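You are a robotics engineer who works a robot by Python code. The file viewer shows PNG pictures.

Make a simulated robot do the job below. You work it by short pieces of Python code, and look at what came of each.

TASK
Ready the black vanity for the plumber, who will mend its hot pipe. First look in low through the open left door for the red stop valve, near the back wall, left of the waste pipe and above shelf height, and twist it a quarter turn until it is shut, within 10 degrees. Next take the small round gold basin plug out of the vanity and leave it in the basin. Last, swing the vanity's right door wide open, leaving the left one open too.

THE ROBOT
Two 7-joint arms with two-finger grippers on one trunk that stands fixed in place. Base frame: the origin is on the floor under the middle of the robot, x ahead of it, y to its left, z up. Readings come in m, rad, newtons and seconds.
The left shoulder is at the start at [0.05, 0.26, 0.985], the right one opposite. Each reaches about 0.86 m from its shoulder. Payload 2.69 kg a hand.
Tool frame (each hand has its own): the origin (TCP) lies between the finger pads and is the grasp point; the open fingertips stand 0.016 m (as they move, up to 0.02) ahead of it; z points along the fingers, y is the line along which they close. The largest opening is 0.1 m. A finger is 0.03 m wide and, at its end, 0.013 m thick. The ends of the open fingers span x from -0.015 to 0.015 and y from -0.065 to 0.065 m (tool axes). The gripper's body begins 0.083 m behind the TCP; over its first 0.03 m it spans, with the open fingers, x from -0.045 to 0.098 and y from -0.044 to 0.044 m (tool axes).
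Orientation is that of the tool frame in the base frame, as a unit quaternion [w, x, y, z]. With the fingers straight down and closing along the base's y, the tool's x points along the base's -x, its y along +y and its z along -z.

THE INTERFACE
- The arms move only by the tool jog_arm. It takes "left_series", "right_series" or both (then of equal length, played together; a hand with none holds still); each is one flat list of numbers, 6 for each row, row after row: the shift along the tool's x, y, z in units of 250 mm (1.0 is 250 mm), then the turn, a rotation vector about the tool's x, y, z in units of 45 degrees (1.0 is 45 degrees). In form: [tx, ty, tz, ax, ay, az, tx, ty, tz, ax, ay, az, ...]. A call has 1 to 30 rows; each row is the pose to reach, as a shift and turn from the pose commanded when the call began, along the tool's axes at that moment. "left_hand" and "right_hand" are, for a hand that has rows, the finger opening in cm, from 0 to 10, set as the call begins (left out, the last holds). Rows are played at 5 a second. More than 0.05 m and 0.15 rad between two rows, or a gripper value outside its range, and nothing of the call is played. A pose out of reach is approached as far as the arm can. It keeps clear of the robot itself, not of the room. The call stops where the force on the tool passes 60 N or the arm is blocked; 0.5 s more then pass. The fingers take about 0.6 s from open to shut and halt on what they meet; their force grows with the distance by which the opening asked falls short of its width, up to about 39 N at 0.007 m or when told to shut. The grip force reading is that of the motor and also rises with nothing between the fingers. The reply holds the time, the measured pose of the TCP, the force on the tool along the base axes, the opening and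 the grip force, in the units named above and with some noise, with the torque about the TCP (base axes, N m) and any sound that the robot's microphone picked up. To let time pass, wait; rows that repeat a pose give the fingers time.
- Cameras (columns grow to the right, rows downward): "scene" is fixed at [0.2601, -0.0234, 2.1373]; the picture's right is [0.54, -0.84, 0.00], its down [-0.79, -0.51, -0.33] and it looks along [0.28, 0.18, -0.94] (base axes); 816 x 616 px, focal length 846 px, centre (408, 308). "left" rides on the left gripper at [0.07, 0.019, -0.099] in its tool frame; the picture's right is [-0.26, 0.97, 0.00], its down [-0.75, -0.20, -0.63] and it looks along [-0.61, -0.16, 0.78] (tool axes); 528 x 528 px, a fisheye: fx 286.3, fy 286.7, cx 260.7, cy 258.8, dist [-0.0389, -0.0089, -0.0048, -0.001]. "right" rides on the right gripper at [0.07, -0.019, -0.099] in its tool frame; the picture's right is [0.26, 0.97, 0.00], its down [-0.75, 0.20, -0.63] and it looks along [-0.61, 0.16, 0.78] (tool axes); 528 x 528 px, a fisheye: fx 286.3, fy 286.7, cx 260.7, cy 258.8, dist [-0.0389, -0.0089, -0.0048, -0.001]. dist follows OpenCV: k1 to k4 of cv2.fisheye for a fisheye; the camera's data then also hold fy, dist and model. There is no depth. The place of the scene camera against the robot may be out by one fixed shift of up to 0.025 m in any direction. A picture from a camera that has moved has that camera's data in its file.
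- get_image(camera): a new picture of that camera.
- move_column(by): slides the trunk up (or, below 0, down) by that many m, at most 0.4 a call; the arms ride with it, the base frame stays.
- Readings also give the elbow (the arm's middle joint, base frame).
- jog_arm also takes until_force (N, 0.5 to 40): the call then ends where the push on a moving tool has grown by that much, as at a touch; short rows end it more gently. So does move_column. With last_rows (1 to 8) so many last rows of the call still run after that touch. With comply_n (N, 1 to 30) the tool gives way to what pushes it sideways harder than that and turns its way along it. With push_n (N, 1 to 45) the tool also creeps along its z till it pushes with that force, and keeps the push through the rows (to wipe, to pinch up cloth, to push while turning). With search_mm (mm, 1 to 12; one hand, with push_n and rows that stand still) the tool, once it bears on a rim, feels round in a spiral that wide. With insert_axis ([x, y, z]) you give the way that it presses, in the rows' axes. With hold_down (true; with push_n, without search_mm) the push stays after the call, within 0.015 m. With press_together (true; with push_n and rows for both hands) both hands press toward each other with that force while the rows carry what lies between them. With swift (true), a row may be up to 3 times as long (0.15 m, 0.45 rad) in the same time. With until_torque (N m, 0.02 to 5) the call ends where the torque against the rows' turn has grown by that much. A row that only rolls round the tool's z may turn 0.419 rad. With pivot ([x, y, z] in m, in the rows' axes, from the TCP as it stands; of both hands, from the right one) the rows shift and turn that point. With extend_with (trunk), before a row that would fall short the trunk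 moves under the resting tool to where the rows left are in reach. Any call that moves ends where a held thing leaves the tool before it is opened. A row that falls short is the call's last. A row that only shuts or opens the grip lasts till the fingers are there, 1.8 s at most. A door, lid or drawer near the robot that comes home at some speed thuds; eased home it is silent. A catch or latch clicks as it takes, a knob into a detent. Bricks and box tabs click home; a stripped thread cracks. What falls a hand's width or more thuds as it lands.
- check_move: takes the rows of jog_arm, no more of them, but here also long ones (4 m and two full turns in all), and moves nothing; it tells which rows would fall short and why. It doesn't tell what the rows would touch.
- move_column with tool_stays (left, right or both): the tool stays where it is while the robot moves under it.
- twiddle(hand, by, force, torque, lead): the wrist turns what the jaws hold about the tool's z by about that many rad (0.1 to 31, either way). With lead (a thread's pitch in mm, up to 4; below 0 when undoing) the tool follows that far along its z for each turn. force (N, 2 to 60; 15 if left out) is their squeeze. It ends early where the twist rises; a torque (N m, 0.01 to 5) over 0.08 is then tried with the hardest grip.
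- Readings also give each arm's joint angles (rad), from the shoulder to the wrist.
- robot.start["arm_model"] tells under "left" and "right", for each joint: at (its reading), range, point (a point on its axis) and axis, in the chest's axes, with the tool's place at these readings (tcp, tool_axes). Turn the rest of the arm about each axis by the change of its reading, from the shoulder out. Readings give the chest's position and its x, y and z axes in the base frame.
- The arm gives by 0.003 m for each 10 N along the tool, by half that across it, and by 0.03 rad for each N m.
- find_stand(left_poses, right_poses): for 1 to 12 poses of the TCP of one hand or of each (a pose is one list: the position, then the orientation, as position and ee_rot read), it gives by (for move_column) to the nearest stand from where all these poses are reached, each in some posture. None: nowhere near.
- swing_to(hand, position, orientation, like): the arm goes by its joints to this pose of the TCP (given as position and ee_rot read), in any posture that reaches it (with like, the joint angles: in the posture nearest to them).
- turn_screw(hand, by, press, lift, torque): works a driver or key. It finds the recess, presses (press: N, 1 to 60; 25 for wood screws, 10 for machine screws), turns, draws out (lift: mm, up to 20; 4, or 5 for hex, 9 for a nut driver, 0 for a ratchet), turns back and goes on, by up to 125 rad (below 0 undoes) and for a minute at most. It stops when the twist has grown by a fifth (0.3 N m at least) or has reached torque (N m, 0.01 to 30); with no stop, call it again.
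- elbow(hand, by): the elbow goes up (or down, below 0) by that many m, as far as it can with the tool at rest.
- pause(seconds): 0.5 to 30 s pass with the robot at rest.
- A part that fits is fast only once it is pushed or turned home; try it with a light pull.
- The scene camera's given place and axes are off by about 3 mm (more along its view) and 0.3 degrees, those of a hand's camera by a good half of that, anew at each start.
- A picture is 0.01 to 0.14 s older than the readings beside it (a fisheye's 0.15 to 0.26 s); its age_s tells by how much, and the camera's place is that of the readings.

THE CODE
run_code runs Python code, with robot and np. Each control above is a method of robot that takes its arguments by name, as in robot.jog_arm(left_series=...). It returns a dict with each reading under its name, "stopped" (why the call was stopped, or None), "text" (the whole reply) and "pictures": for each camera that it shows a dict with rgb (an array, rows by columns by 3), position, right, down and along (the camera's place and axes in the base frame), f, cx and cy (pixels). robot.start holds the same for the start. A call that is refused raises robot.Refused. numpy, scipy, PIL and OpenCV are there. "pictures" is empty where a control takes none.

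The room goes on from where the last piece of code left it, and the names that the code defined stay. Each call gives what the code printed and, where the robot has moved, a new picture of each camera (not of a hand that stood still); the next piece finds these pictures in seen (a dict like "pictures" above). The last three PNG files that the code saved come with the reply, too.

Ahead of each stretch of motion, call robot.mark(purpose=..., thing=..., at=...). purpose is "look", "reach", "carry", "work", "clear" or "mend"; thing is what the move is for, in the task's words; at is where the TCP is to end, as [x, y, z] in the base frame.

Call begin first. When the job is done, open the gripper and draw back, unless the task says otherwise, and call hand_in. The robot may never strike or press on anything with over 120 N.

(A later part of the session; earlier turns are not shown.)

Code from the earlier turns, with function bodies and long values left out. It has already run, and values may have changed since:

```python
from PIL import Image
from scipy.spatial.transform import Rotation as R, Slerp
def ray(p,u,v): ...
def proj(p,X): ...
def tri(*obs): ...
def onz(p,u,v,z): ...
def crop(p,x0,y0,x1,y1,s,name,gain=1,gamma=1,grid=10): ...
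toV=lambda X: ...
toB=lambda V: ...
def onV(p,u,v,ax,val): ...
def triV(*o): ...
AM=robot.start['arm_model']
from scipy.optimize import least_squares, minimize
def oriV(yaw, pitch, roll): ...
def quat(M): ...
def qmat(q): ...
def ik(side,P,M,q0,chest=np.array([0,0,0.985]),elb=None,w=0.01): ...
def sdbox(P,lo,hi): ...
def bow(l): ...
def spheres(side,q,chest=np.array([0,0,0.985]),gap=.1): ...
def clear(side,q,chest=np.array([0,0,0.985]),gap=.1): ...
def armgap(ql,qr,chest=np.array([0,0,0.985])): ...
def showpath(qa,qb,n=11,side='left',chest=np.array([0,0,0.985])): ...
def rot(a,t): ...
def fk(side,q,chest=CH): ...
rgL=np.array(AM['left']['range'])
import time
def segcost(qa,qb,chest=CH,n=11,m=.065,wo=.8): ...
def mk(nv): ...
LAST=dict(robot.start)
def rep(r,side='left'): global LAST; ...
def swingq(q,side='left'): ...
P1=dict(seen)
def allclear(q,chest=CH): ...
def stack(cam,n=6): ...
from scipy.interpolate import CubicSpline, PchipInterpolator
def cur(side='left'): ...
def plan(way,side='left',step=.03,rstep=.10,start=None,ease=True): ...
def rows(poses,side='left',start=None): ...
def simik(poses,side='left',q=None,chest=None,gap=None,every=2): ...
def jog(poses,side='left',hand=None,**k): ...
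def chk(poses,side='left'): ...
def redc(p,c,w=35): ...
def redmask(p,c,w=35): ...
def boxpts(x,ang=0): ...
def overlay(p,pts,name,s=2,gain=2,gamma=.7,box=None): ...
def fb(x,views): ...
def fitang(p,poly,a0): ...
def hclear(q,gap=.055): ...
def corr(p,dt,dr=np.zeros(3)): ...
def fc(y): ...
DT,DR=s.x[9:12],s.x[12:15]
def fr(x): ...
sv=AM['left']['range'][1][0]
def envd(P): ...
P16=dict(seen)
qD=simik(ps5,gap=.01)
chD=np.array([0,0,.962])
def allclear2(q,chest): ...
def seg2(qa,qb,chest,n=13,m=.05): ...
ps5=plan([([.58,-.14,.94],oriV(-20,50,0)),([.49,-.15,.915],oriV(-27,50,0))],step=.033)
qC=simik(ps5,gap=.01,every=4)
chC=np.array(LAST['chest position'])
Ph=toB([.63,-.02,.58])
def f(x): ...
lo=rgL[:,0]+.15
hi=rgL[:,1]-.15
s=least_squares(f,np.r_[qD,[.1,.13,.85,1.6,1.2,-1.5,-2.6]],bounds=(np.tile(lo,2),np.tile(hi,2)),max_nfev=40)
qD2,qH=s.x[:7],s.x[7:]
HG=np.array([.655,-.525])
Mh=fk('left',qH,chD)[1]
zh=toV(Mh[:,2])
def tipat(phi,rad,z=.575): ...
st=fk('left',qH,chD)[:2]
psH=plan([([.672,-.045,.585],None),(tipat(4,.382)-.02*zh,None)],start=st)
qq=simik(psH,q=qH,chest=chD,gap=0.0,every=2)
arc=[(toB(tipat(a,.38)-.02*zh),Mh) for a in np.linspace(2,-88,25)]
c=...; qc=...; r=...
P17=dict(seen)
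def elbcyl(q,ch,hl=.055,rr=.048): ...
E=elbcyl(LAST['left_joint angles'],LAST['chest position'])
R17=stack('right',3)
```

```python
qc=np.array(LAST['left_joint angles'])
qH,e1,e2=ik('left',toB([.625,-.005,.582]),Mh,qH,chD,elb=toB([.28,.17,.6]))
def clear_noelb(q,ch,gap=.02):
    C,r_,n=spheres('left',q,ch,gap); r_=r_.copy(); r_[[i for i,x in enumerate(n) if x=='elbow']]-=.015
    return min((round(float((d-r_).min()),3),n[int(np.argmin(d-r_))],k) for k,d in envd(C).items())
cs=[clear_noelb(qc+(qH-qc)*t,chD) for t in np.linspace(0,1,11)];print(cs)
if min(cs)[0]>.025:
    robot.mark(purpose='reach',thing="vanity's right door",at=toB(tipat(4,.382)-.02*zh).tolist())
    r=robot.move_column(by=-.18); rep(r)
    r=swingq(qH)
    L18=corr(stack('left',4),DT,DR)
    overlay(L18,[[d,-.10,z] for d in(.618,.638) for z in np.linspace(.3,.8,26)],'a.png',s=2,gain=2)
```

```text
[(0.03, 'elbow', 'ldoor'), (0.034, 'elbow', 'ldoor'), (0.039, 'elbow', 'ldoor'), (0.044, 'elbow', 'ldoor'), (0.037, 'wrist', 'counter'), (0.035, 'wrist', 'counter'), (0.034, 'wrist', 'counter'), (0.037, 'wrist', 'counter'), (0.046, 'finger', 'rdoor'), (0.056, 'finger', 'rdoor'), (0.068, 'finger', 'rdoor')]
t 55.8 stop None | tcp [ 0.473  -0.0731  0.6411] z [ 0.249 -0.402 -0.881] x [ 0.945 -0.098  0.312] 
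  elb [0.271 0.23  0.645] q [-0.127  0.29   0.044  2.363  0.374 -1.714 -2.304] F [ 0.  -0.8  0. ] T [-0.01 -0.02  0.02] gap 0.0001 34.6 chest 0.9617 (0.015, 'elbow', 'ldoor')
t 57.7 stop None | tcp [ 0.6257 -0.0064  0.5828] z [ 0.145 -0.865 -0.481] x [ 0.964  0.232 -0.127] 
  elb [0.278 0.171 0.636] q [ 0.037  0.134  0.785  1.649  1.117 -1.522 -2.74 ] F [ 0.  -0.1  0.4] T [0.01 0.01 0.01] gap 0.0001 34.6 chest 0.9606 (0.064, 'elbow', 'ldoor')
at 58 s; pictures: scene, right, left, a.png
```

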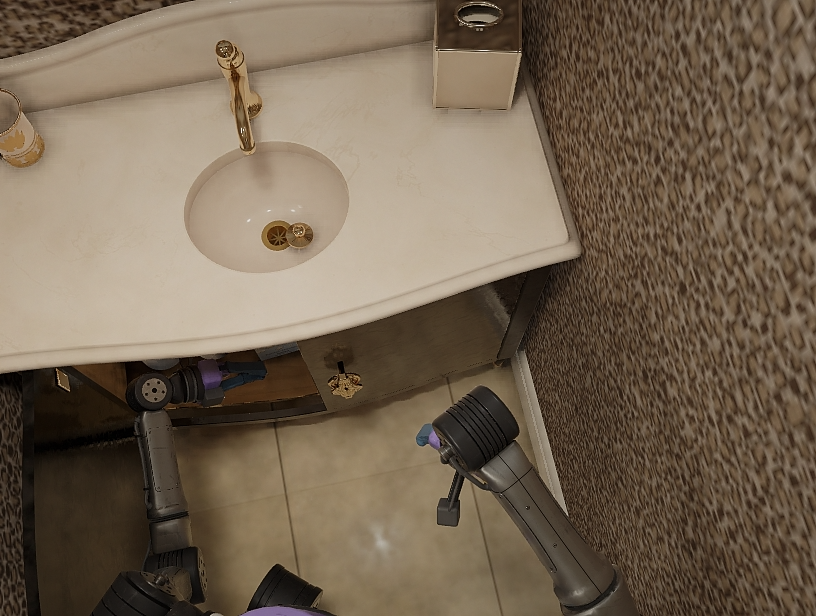

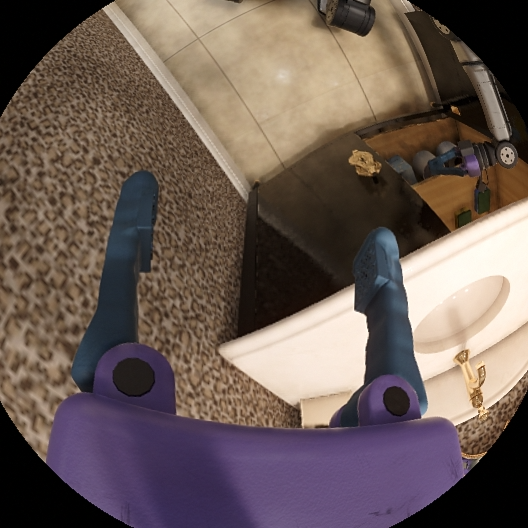

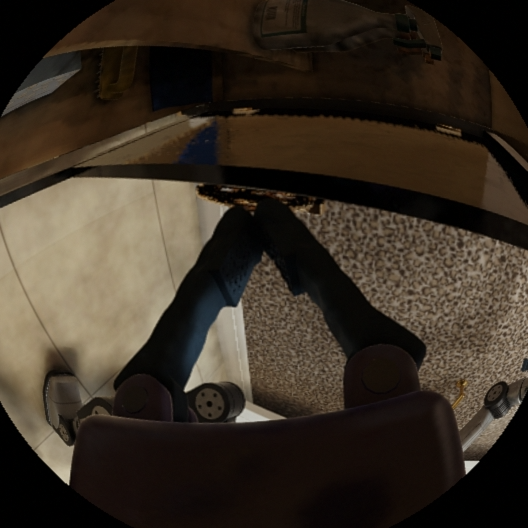

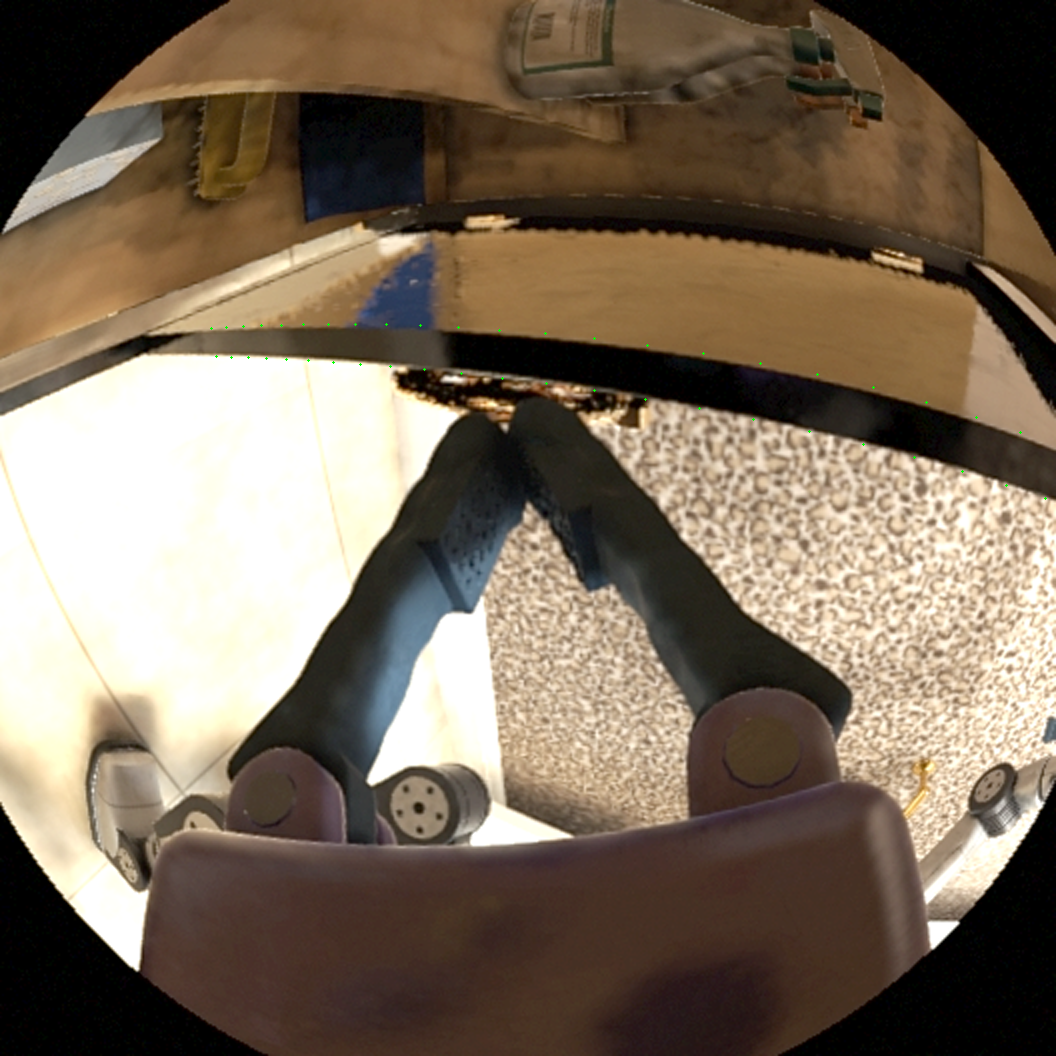

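```python
print('hinges',onV(L18,245,111,1,-.52),onV(L18,449,130,1,-.52))
psH=plan([([.668,-.05,.585],Mh),(tipat(3.2,.382)-.02*zh,Mh)],step=.028); chk(psH)
robot.mark(purpose='reach',thing="vanity's right door",at=psH[-1][0].tolist())
r=jog(psH)
if not r['stopped'] and np.linalg.norm(r['left_wrist_force'])<4:
    robot.mark(purpose='work',thing="vanity's right door",at=toB(tipat(-88,.38)-.02*zh).tolist())
    RDOOR=False
    r=jog([(toB(tipat(a,.381)-.02*zh),Mh) for a in np.linspace(1.5,-4,5)],until_force=25); print(r['text'][-400:])
```

```text
hinges [ 0.6747 -0.52    0.2519] [ 0.6756 -0.52    0.7225]
every row is in reach
t 59.6 stop None | tcp [ 0.6728 -0.1239  0.5834] z [ 0.143 -0.866 -0.48 ] x [ 0.964  0.23  -0.129] 
  elb [0.33  0.113 0.654] q [ 0.281  0.122  0.586  1.424  0.953 -1.353 -2.691] F [-0.2 -0.4  1.2] T [-0.01 -0.    0.05] gap 0.0001 34.4 chest 0.9608 (0.007, 'finger', 'rdoor')
t 62.0 stop None | tcp [ 0.627  -0.1288  0.583 ] z [ 0.146 -0.866 -0.478] x [ 0.966  0.229 -0.119] 
  elb [0.284 0.113 0.641] q [ 0.176  0.024  0.578  1.602  0.923 -1.354 -2.658] F [-1.1 -0.1 -0.4] T [-0.01 -0.01  0.02] gap 0.0001 35.2 chest 0.9611 (0.066, 'wrist', 'rail')
t_torque: [0.0, 0.0, 0.03]
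right_finger_gap: 0.0999
right_grip_force: 0.1
right_joint angles: [2.077, 0.07, -1.339, 1.176, -1.171, 1.983, -1.888]
right_elbow: [0.3369, -0.2625, 1.1259]
left joints allow a turn about the tool's z of: [0.524, -0.524]
trunk travel left (down, up): [-0.019, 0.303]
chest position: [0.0005, -0.0006, 0.9611]
chest axes: [[1.0, 0.0, 0.0], [0.0, 1.0, 0.0], [0.0, 0.0, 1.0]]
at 62 s; pictures: scene, left
```

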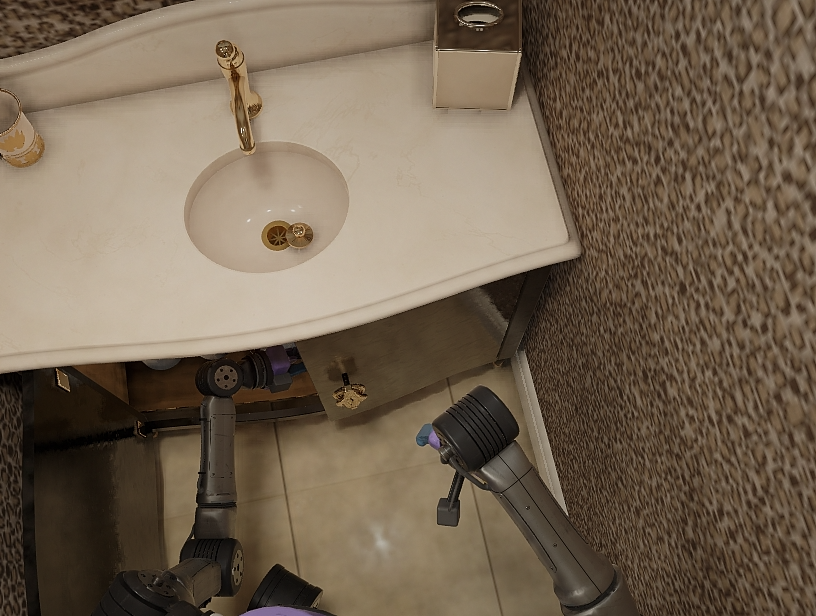

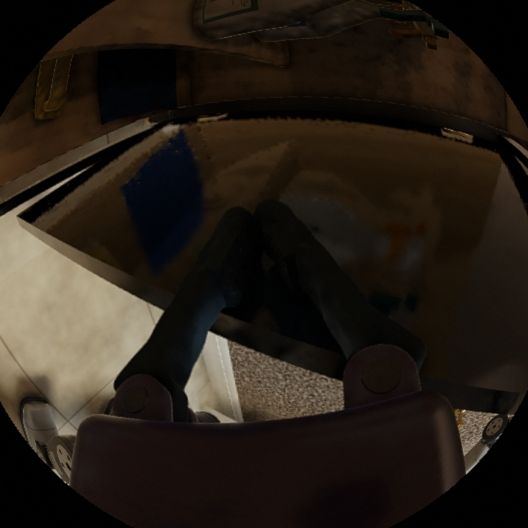

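```python
u=np.linspace(0,1,29)[1:]; u=.35*u+.65*(1-np.cos(np.pi*u))/2
arc=[(toB(tipat(-4-74*k,.381-.011*min(1,2*k))-.02*zh),Mh) for k in u]
AM['left']['range'][1][0]=-.02
simik(arc,every=4); AM['left']['range'][1][0]=sv
t=robot.check_move(left_series=rows(arc))['text'];print(t)
if 'every row' in t:
    robot.mark(purpose='work',thing="vanity's right door",at=toB(tipat(-88,.37)-.02*zh).tolist())
    r=jog(arc); print([k for k in r if 'sound' in k or 'reach' in k])
```

```text
0 [ 0.618 -0.129  0.585] elb [0.277 0.111 0.638] [ 0.16  0.01  0.58  1.64  0.92 -1.36 -2.64] err 0.0 (0.067, 'wrist', 'rail')
4 [ 0.571 -0.138  0.585] elb [0.239 0.132 0.631] [ 0.03 -0.02  0.48  1.78  0.93 -1.29 -2.57] err 0.0 (0.091, 'wrist', 'counter')
8 [ 0.502 -0.164  0.585] elb [0.196 0.169 0.632] [-0.15 -0.02  0.27  1.94  0.88 -1.12 -2.43] err 0.0 (0.071, 'elbow', 'ldoor')
12 [ 0.427 -0.213  0.585] elb [0.171 0.187 0.636] [-0.25 -0.02 -0.    2.03  0.68 -0.93 -2.23] err 0.0 (0.061, 'elbow', 'ldoor')
16 [ 0.362 -0.278  0.585] elb [0.175 0.174 0.634] [-0.21 -0.02 -0.29  1.98  0.36 -0.79 -1.93] err 0.0 (0.08, 'elbow', 'ldoor')
20 [ 0.318 -0.348  0.585] elb [0.208 0.135 0.631] [-0.05 -0.02 -0.54  1.83  0.08 -0.73 -1.56] err 0.0 (0.126, 'elbow', 'ldoor')
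24 [ 0.297 -0.405  0.585] elb [0.25  0.089 0.637] [ 0.15 -0.02 -0.73  1.65 -0.07 -0.72 -1.25] err 0.0 (0.156, 'upper', 'ldoor')
27 [ 0.29  -0.431  0.585] elb [0.273 0.065 0.646] [ 0.26 -0.02 -0.82  1.56 -0.12 -0.71 -1.1 ] err 0.0 (0.155, 'finger', 'rwall')
left hand would fall short: row 21, 22, 23, 24, 25, 26, 27, 28 (row 21: joint 5 at its end (1 is at the shoulder); short by 0.016 m and 0.0 rad; another posture of the arm reaches the last pose; with extend_with the robot looks for a place from which the rows are in reach)
at 62 s; pictures: scene
```

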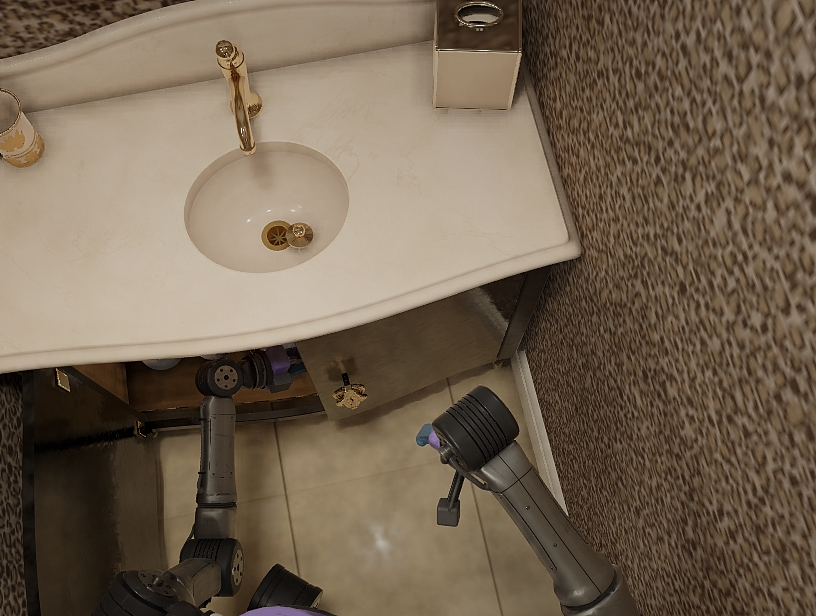

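```python
def doorpose(phi,ym,pit=28.5,z=.575):
    a=-phi; yaw=float(PchipInterpolator([4,22,45,70,90],[-80.3,-103,ym,ym+5,-104])(a)); ro=np.interp(a,[4,30],[262,240]); pt=np.interp(a,[4,40],[28.5,pit])
    M=oriV(yaw,pt,ro); return toB(tipat(phi,np.interp(a,[4,40],[.381,.365]),z)-.02*toV(M[:,2])),M
print(R.from_matrix(doorpose(-4,-120)[1].T@cur()[1]).magnitude())
for ym in(-122,):
    arc=[doorpose(-4-74*k,ym) for k in u]
    AM['left']['range'][1][0]=-.02
    simik(arc+[doorpose(-90,ym)],every=2); AM['left']['range'][1][0]=sv
    chk(arc+[doorpose(-84,ym),doorpose(-90,ym)])
```

```text
0.004735566794590831
0 [ 0.619 -0.129  0.585] elb [0.282 0.112 0.639] [ 0.16  0.02  0.58  1.62  0.94 -1.38 -2.65] err 0.0 (0.066, 'wrist', 'rail')
2 [ 0.6   -0.132  0.585] elb [0.278 0.114 0.638] [ 0.15  0.02  0.57  1.64  0.96 -1.43 -2.63] err 0.0 (0.068, 'wrist', 'rail')
4 [ 0.575 -0.139  0.585] elb [0.272 0.114 0.637] [ 0.14  0.01  0.54  1.66  0.98 -1.5  -2.6 ] err 0.0 (0.071, 'wrist', 'rail')
6 [ 0.545 -0.15   0.585] elb [0.264 0.112 0.636] [ 0.12 -0.01  0.51  1.68  0.99 -1.57 -2.56] err 0.0 (0.076, 'wrist', 'rail')
8 [ 0.511 -0.167  0.585] elb [0.257 0.113 0.635] [ 0.1  -0.02  0.44  1.7   1.01 -1.6  -2.49] err 0.0 (0.083, 'wrist', 'rail')
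10 [ 0.475 -0.19   0.585] elb [0.256 0.112 0.635] [ 0.1  -0.02  0.34  1.69  1.02 -1.63 -2.41] err 0.0 (0.088, 'wrist', 'counter')
12 [ 0.441 -0.219  0.585] elb [0.258 0.106 0.636] [ 0.12 -0.02  0.23  1.67  1.03 -1.63 -2.41] err 0.0 (0.095, 'wrist', 'counter')
14 [ 0.408 -0.25   0.585] elb [0.258 0.103 0.636] [ 0.12 -0.02  0.1   1.66  1.03 -1.56 -2.38] err 0.0 (0.109, 'wrist', 'counter')
16 [ 0.378 -0.284  0.585] elb [0.255 0.102 0.636] [ 0.12 -0.02 -0.04  1.66  1.01 -1.44 -2.31] err 0.0 (0.132, 'wrist', 'counter')
18 [ 0.353 -0.319  0.585] elb [0.259 0.095 0.637] [ 0.14 -0.02 -0.16  1.63  0.98 -1.31 -2.23] err 0.0 (0.155, 'upper', 'ldoor')
20 [ 0.334 -0.352  0.585] elb [0.267 0.084 0.64 ] [ 0.18 -0.02 -0.28  1.58  0.96 -1.19 -2.15] err 0.0 (0.158, 'upper', 'ldoor')
22 [ 0.321 -0.383  0.585] elb [0.277 0.07  0.645] [ 0.24 -0.02 -0.38  1.52  0.94 -1.08 -2.07] err 0.0 (0.163, 'upper', 'ldoor')
24 [ 0.312 -0.408  0.585] elb [0.288 0.057 0.651] [ 0.3  -0.02 -0.47  1.46  0.93 -0.99 -2.  ] err 0.0 (0.167, 'upper', 'ldoor')
26 [ 0.307 -0.426  0.585] elb [0.297 0.047 0.656] [ 0.34 -0.02 -0.54  1.41  0.92 -0.91 -1.94] err 0.0 (0.159, 'finger', 'rwall')
28 [ 0.294 -0.508  0.585] elb [ 0.349 -0.013  0.704] [ 0.64 -0.02 -0.96  1.14  0.83 -0.51 -1.42] err 0.0 (0.078, 'finger', 'rwall')
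every row is in reach
at 62 s; pictures: scene
```

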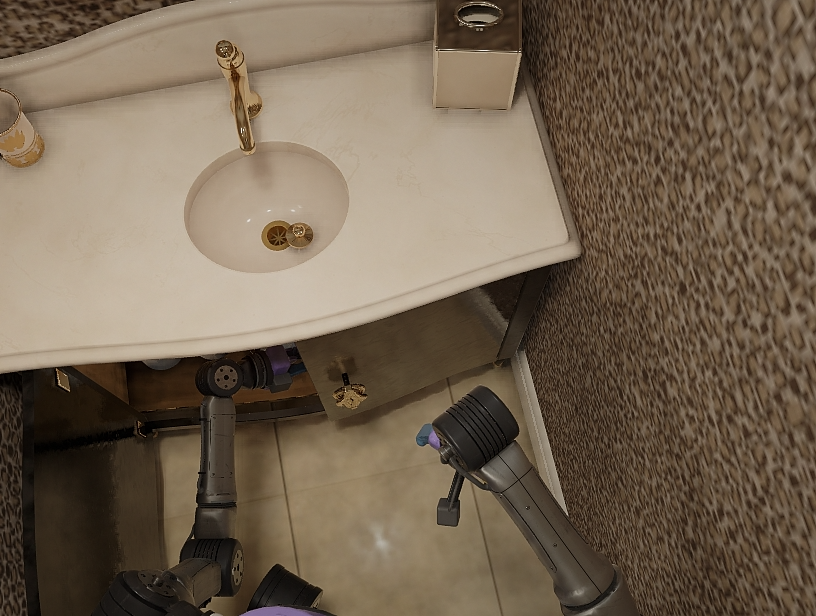

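```python
robot.mark(purpose='work',thing="vanity's right door",at=doorpose(-89,ym)[0].tolist())
r=jog(arc); print([(k,r[k]) for k in r if 'sound' in k or 'reach' in k])
S19=stack('scene',2);R19=stack('right',3);L19=corr(stack('left',3),DT,DR)
crop(S19,420,250,720,616,3,'a.png',gain=1.8,gamma=.7,grid=20)
crop(R19,40,0,340,400,3,'b.png',gain=1.5,gamma=.7,grid=20)
```

```text
t 68.1 stop None | tcp [ 0.3054 -0.433   0.586 ] z [-0.345 -0.807 -0.479] x [ 0.891 -0.121 -0.438] 
  elb [0.296 0.043 0.661] q [ 0.358 -0.033 -0.546  1.389  0.901 -0.895 -1.916] F [ 0.6  0.9 -0.2] T [ 0.01  0.01 -0.03] gap 0.0001 34.6 chest 0.962 (0.151, 'finger', 'rwall')
[]
at 68 s; pictures: scene, left, a.png, b.png
```

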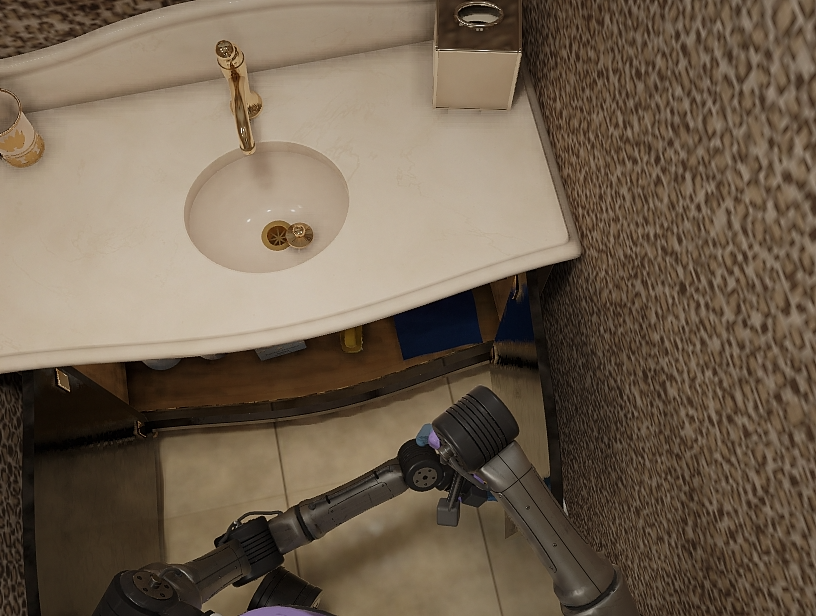

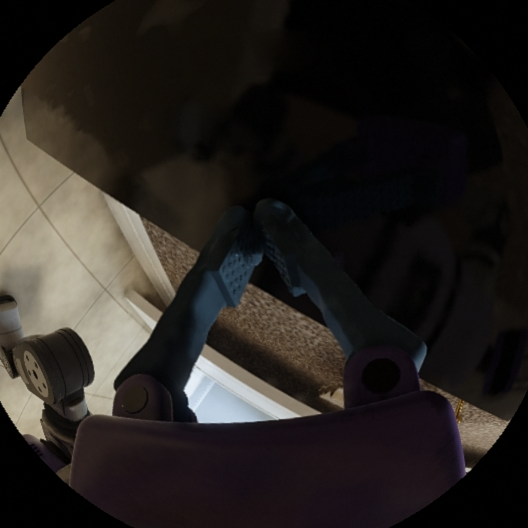

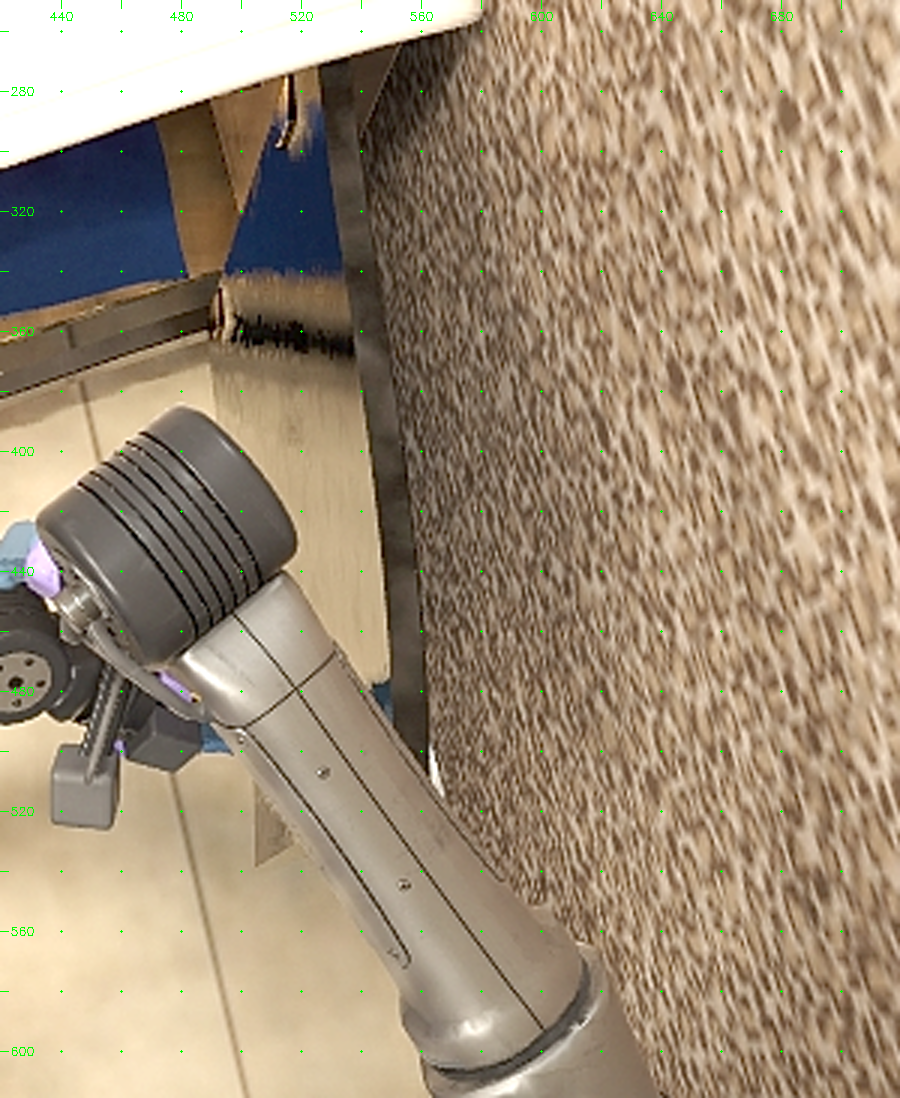

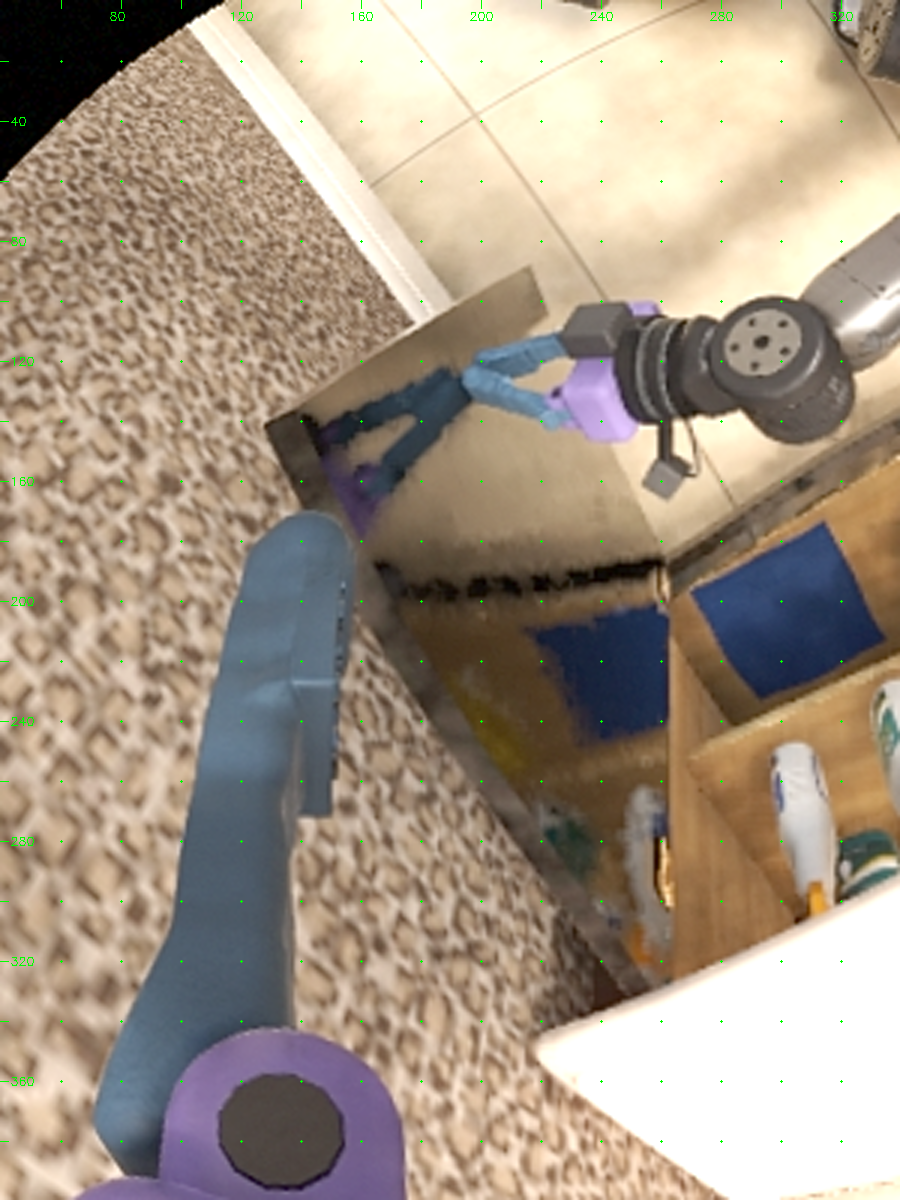

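```python
print('corner now',triV((S19,504.5,538.5),(R19,217,88),(L19,27,138)))
arc2=[doorpose(a,ym) for a in np.linspace(-79.5,-89.5,9)]
r=jog(arc2,until_force=3.5); print([(k,r[k]) for k in r if 'sound' in k or 'reach' in k])
R20=stack('right',3)
crop(R20,40,0,340,400,3,'b.png',gain=1.5,gamma=.7,grid=20)
```

```text
corner now (array([ 0.251 , -0.4377,  0.1824]), [0.0032, 0.0059, 0.0042])
t 72.1 stop stopped in row 9 (left hand): the force on the tool changed by as much as was asked; the commanded pose now lies on the row's line, as far along as the tool got | tcp [ 0.2938 -0.501   0.5831] z [-0.225 -0.848 -0.479] x [ 0.897  0.012 -0.441] 
  elb [ 0.319 -0.006  0.686] q [ 0.539 -0.079 -0.78   1.166  0.792 -0.614 -1.59 ] F [0.1 2.3 0.5] T [-0.06  0.01  0.01] gap 0.0001 35.1 chest 0.9616 (0.085, 'finger', 'rwall')
[]
at 72 s; pictures: scene, left, b.png
```

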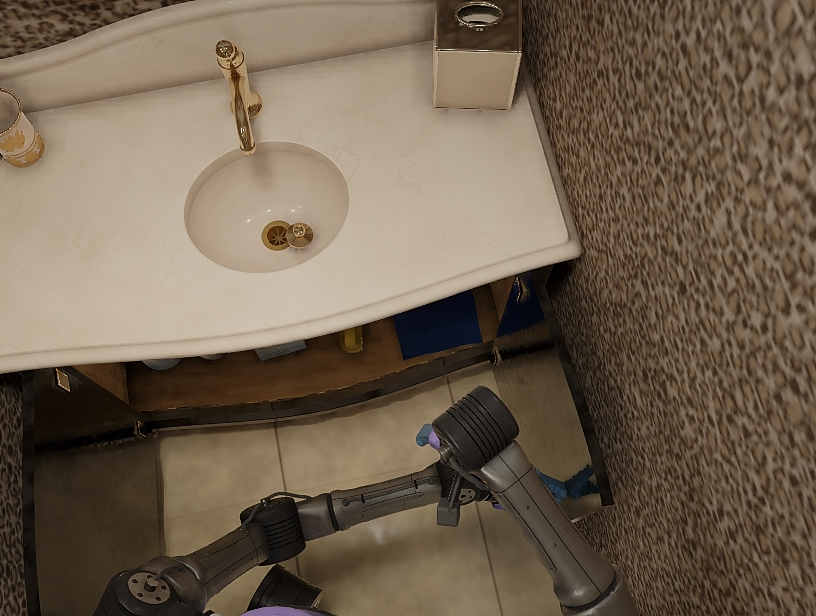

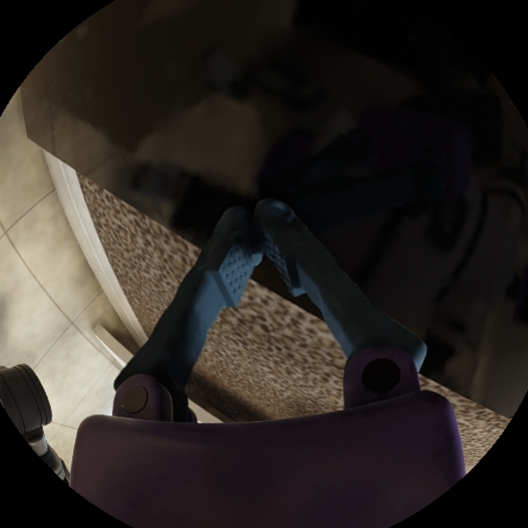

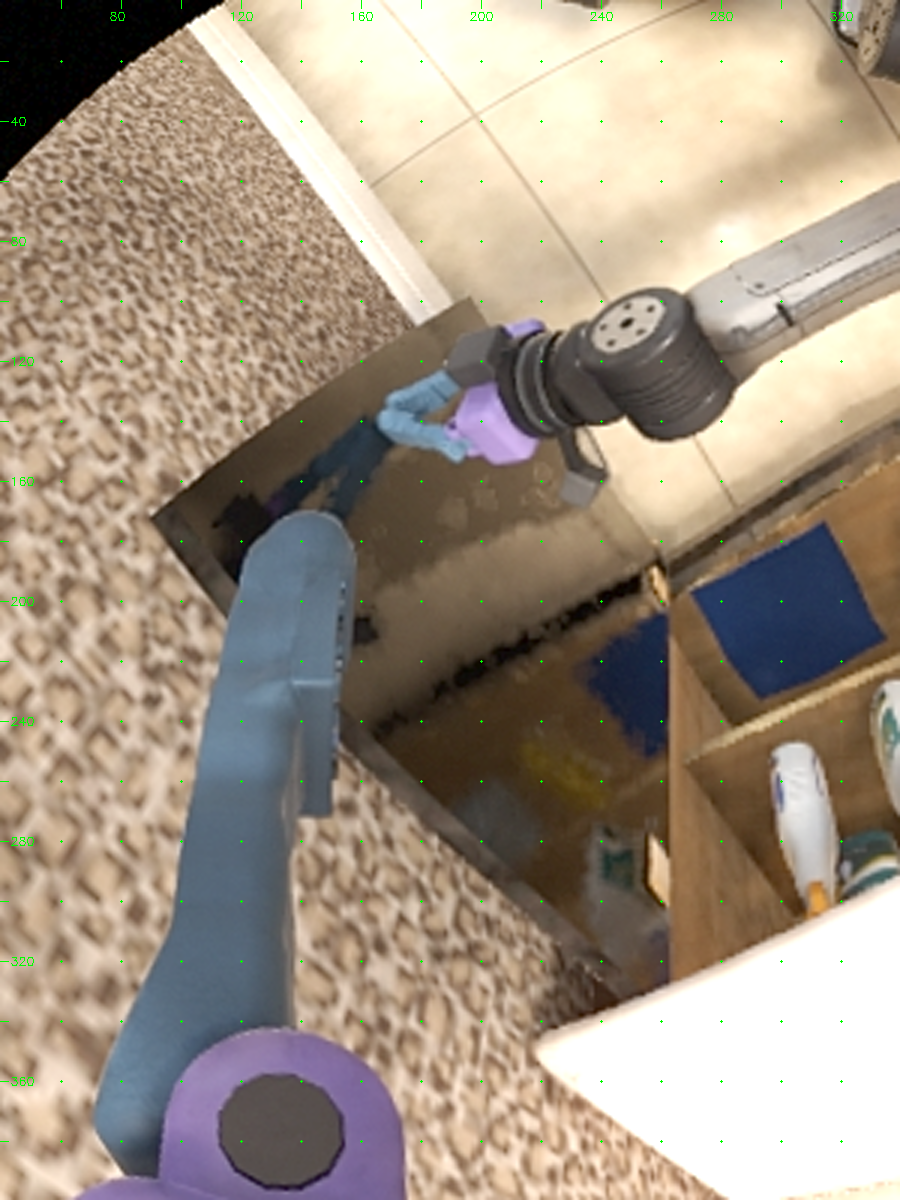

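```python
ps=plan([([.36,-.32,.62],oriV(-116,28,240))],step=.03,ease=False); simik(ps,gap=.1); chk(ps)
robot.mark(purpose='clear',thing="vanity's right door",at=ps[-1][0].tolist())
r=jog(ps,hand=9.0)
time.sleep(2)
R21=stack('right',3);S21=stack('scene',2)
print('right door corner',onV(R21,196,99,2,.17))
crop(R21,40,0,528,400,2,'a.png',gain=1.5,gamma=.7,grid=20)
Image.fromarray(np.abs(R21['rgb'].astype(int)-R20['rgb']).clip(0,60).astype(np.uint8)*4).resize((792,792)).save('b.png')
```

```text
0 [ 0.303 -0.475  0.588] elb [0.332 0.017 0.68 ] [ 0.51  0.   -0.78  1.28  0.84 -0.66 -1.61] err 0.0 (0.084, 'finger', 'rwall')
2 [ 0.322 -0.423  0.599] elb [0.357 0.065 0.673] [ 0.45  0.16 -0.76  1.47  0.96 -0.73 -1.66] err 0.0 (0.135, 'finger', 'rwall')
4 [ 0.341 -0.372  0.609] elb [0.379 0.112 0.675] [ 0.41  0.31 -0.73  1.62  1.09 -0.79 -1.73] err 0.0 (0.149, 'upper', 'ldoor')
6 [ 0.36 -0.32  0.62] elb [0.398 0.159 0.684] [ 0.36  0.46 -0.68  1.74  1.25 -0.83 -1.82] err 0.0 (0.105, 'elbow', 'ldoor')
every row is in reach
t 74.0 stop None | tcp [ 0.3637 -0.3203  0.6208] z [-0.385 -0.795 -0.469] x [ 0.883 -0.17  -0.437] 
  elb [0.4   0.159 0.686] q [ 0.367  0.461 -0.688  1.733  1.26  -0.827 -1.826] F [-0.1  0.1  0.5] T [ 0.   -0.01 -0.01] gap 0.0896 0.0 chest 0.9616 (0.106, 'elbow', 'ldoor')
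right door corner [ 0.2405 -0.5156  0.17  ]
at 74 s; pictures: scene, left, a.png, b.png
```

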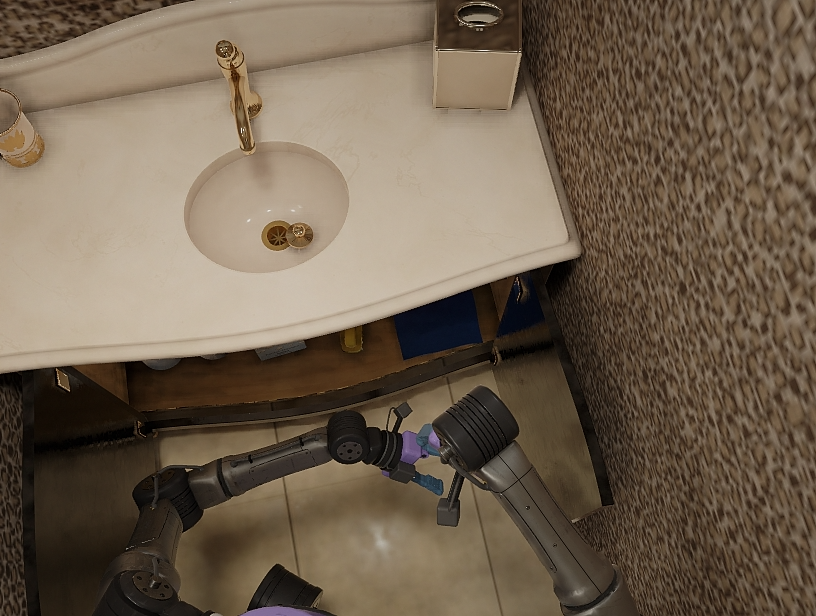

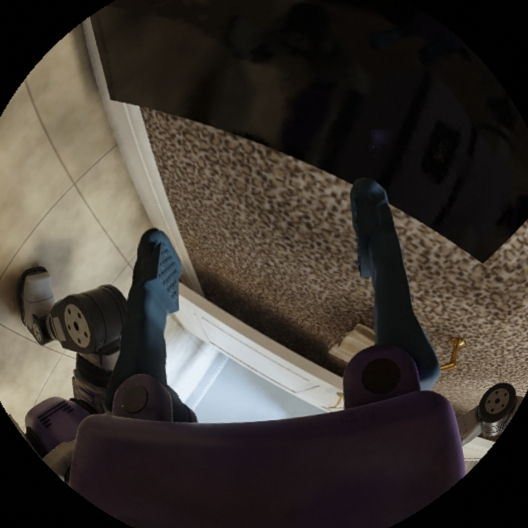

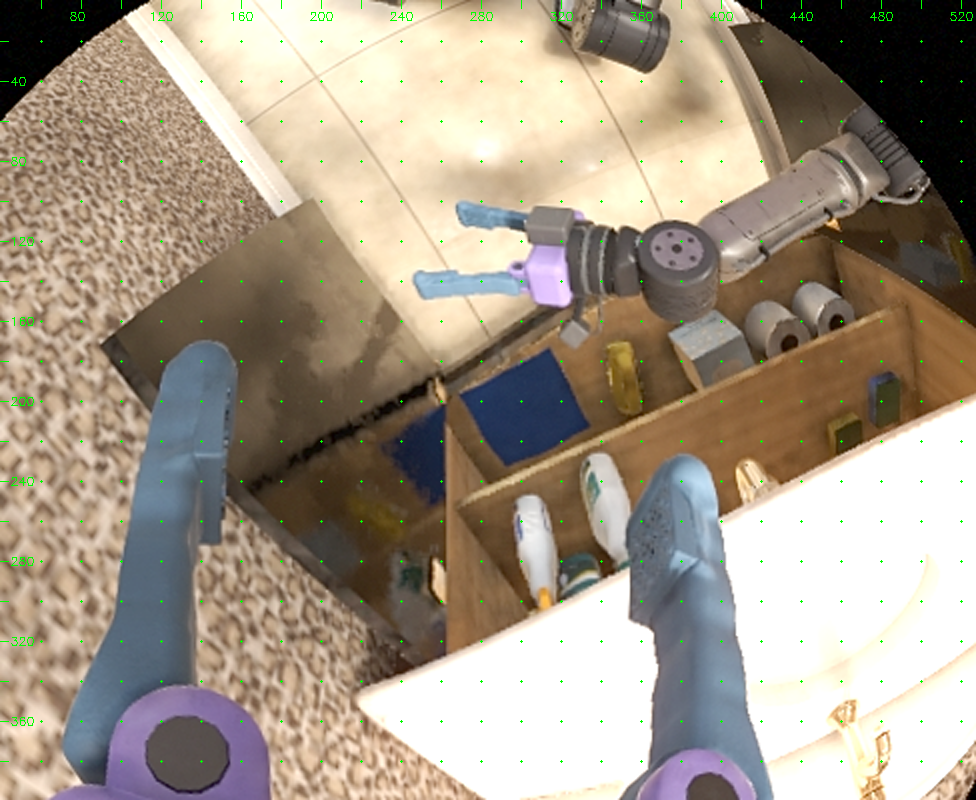

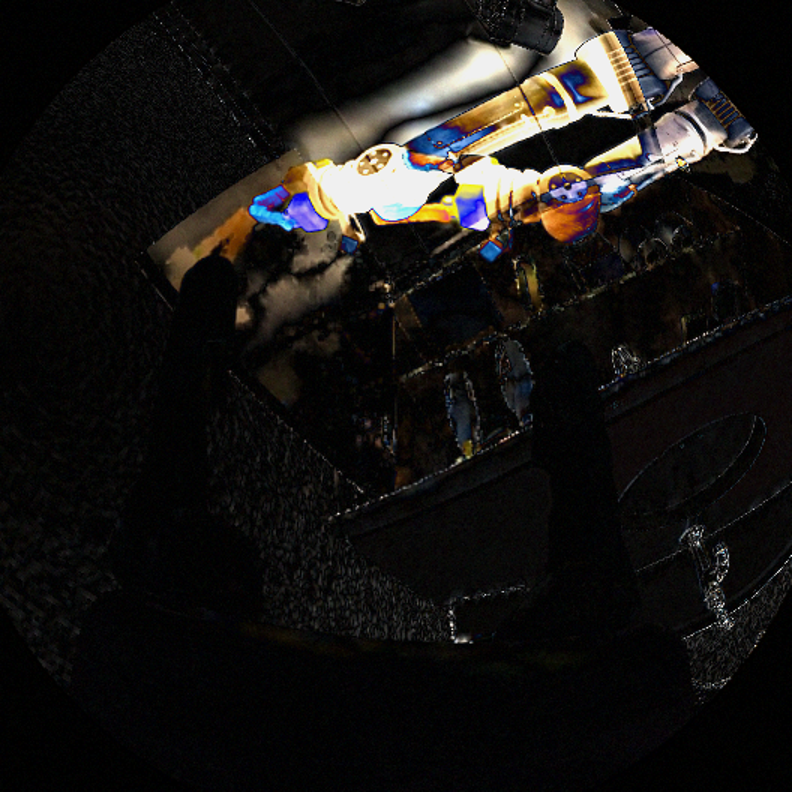

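Request:
hand_in()

```text
Handed in.
```

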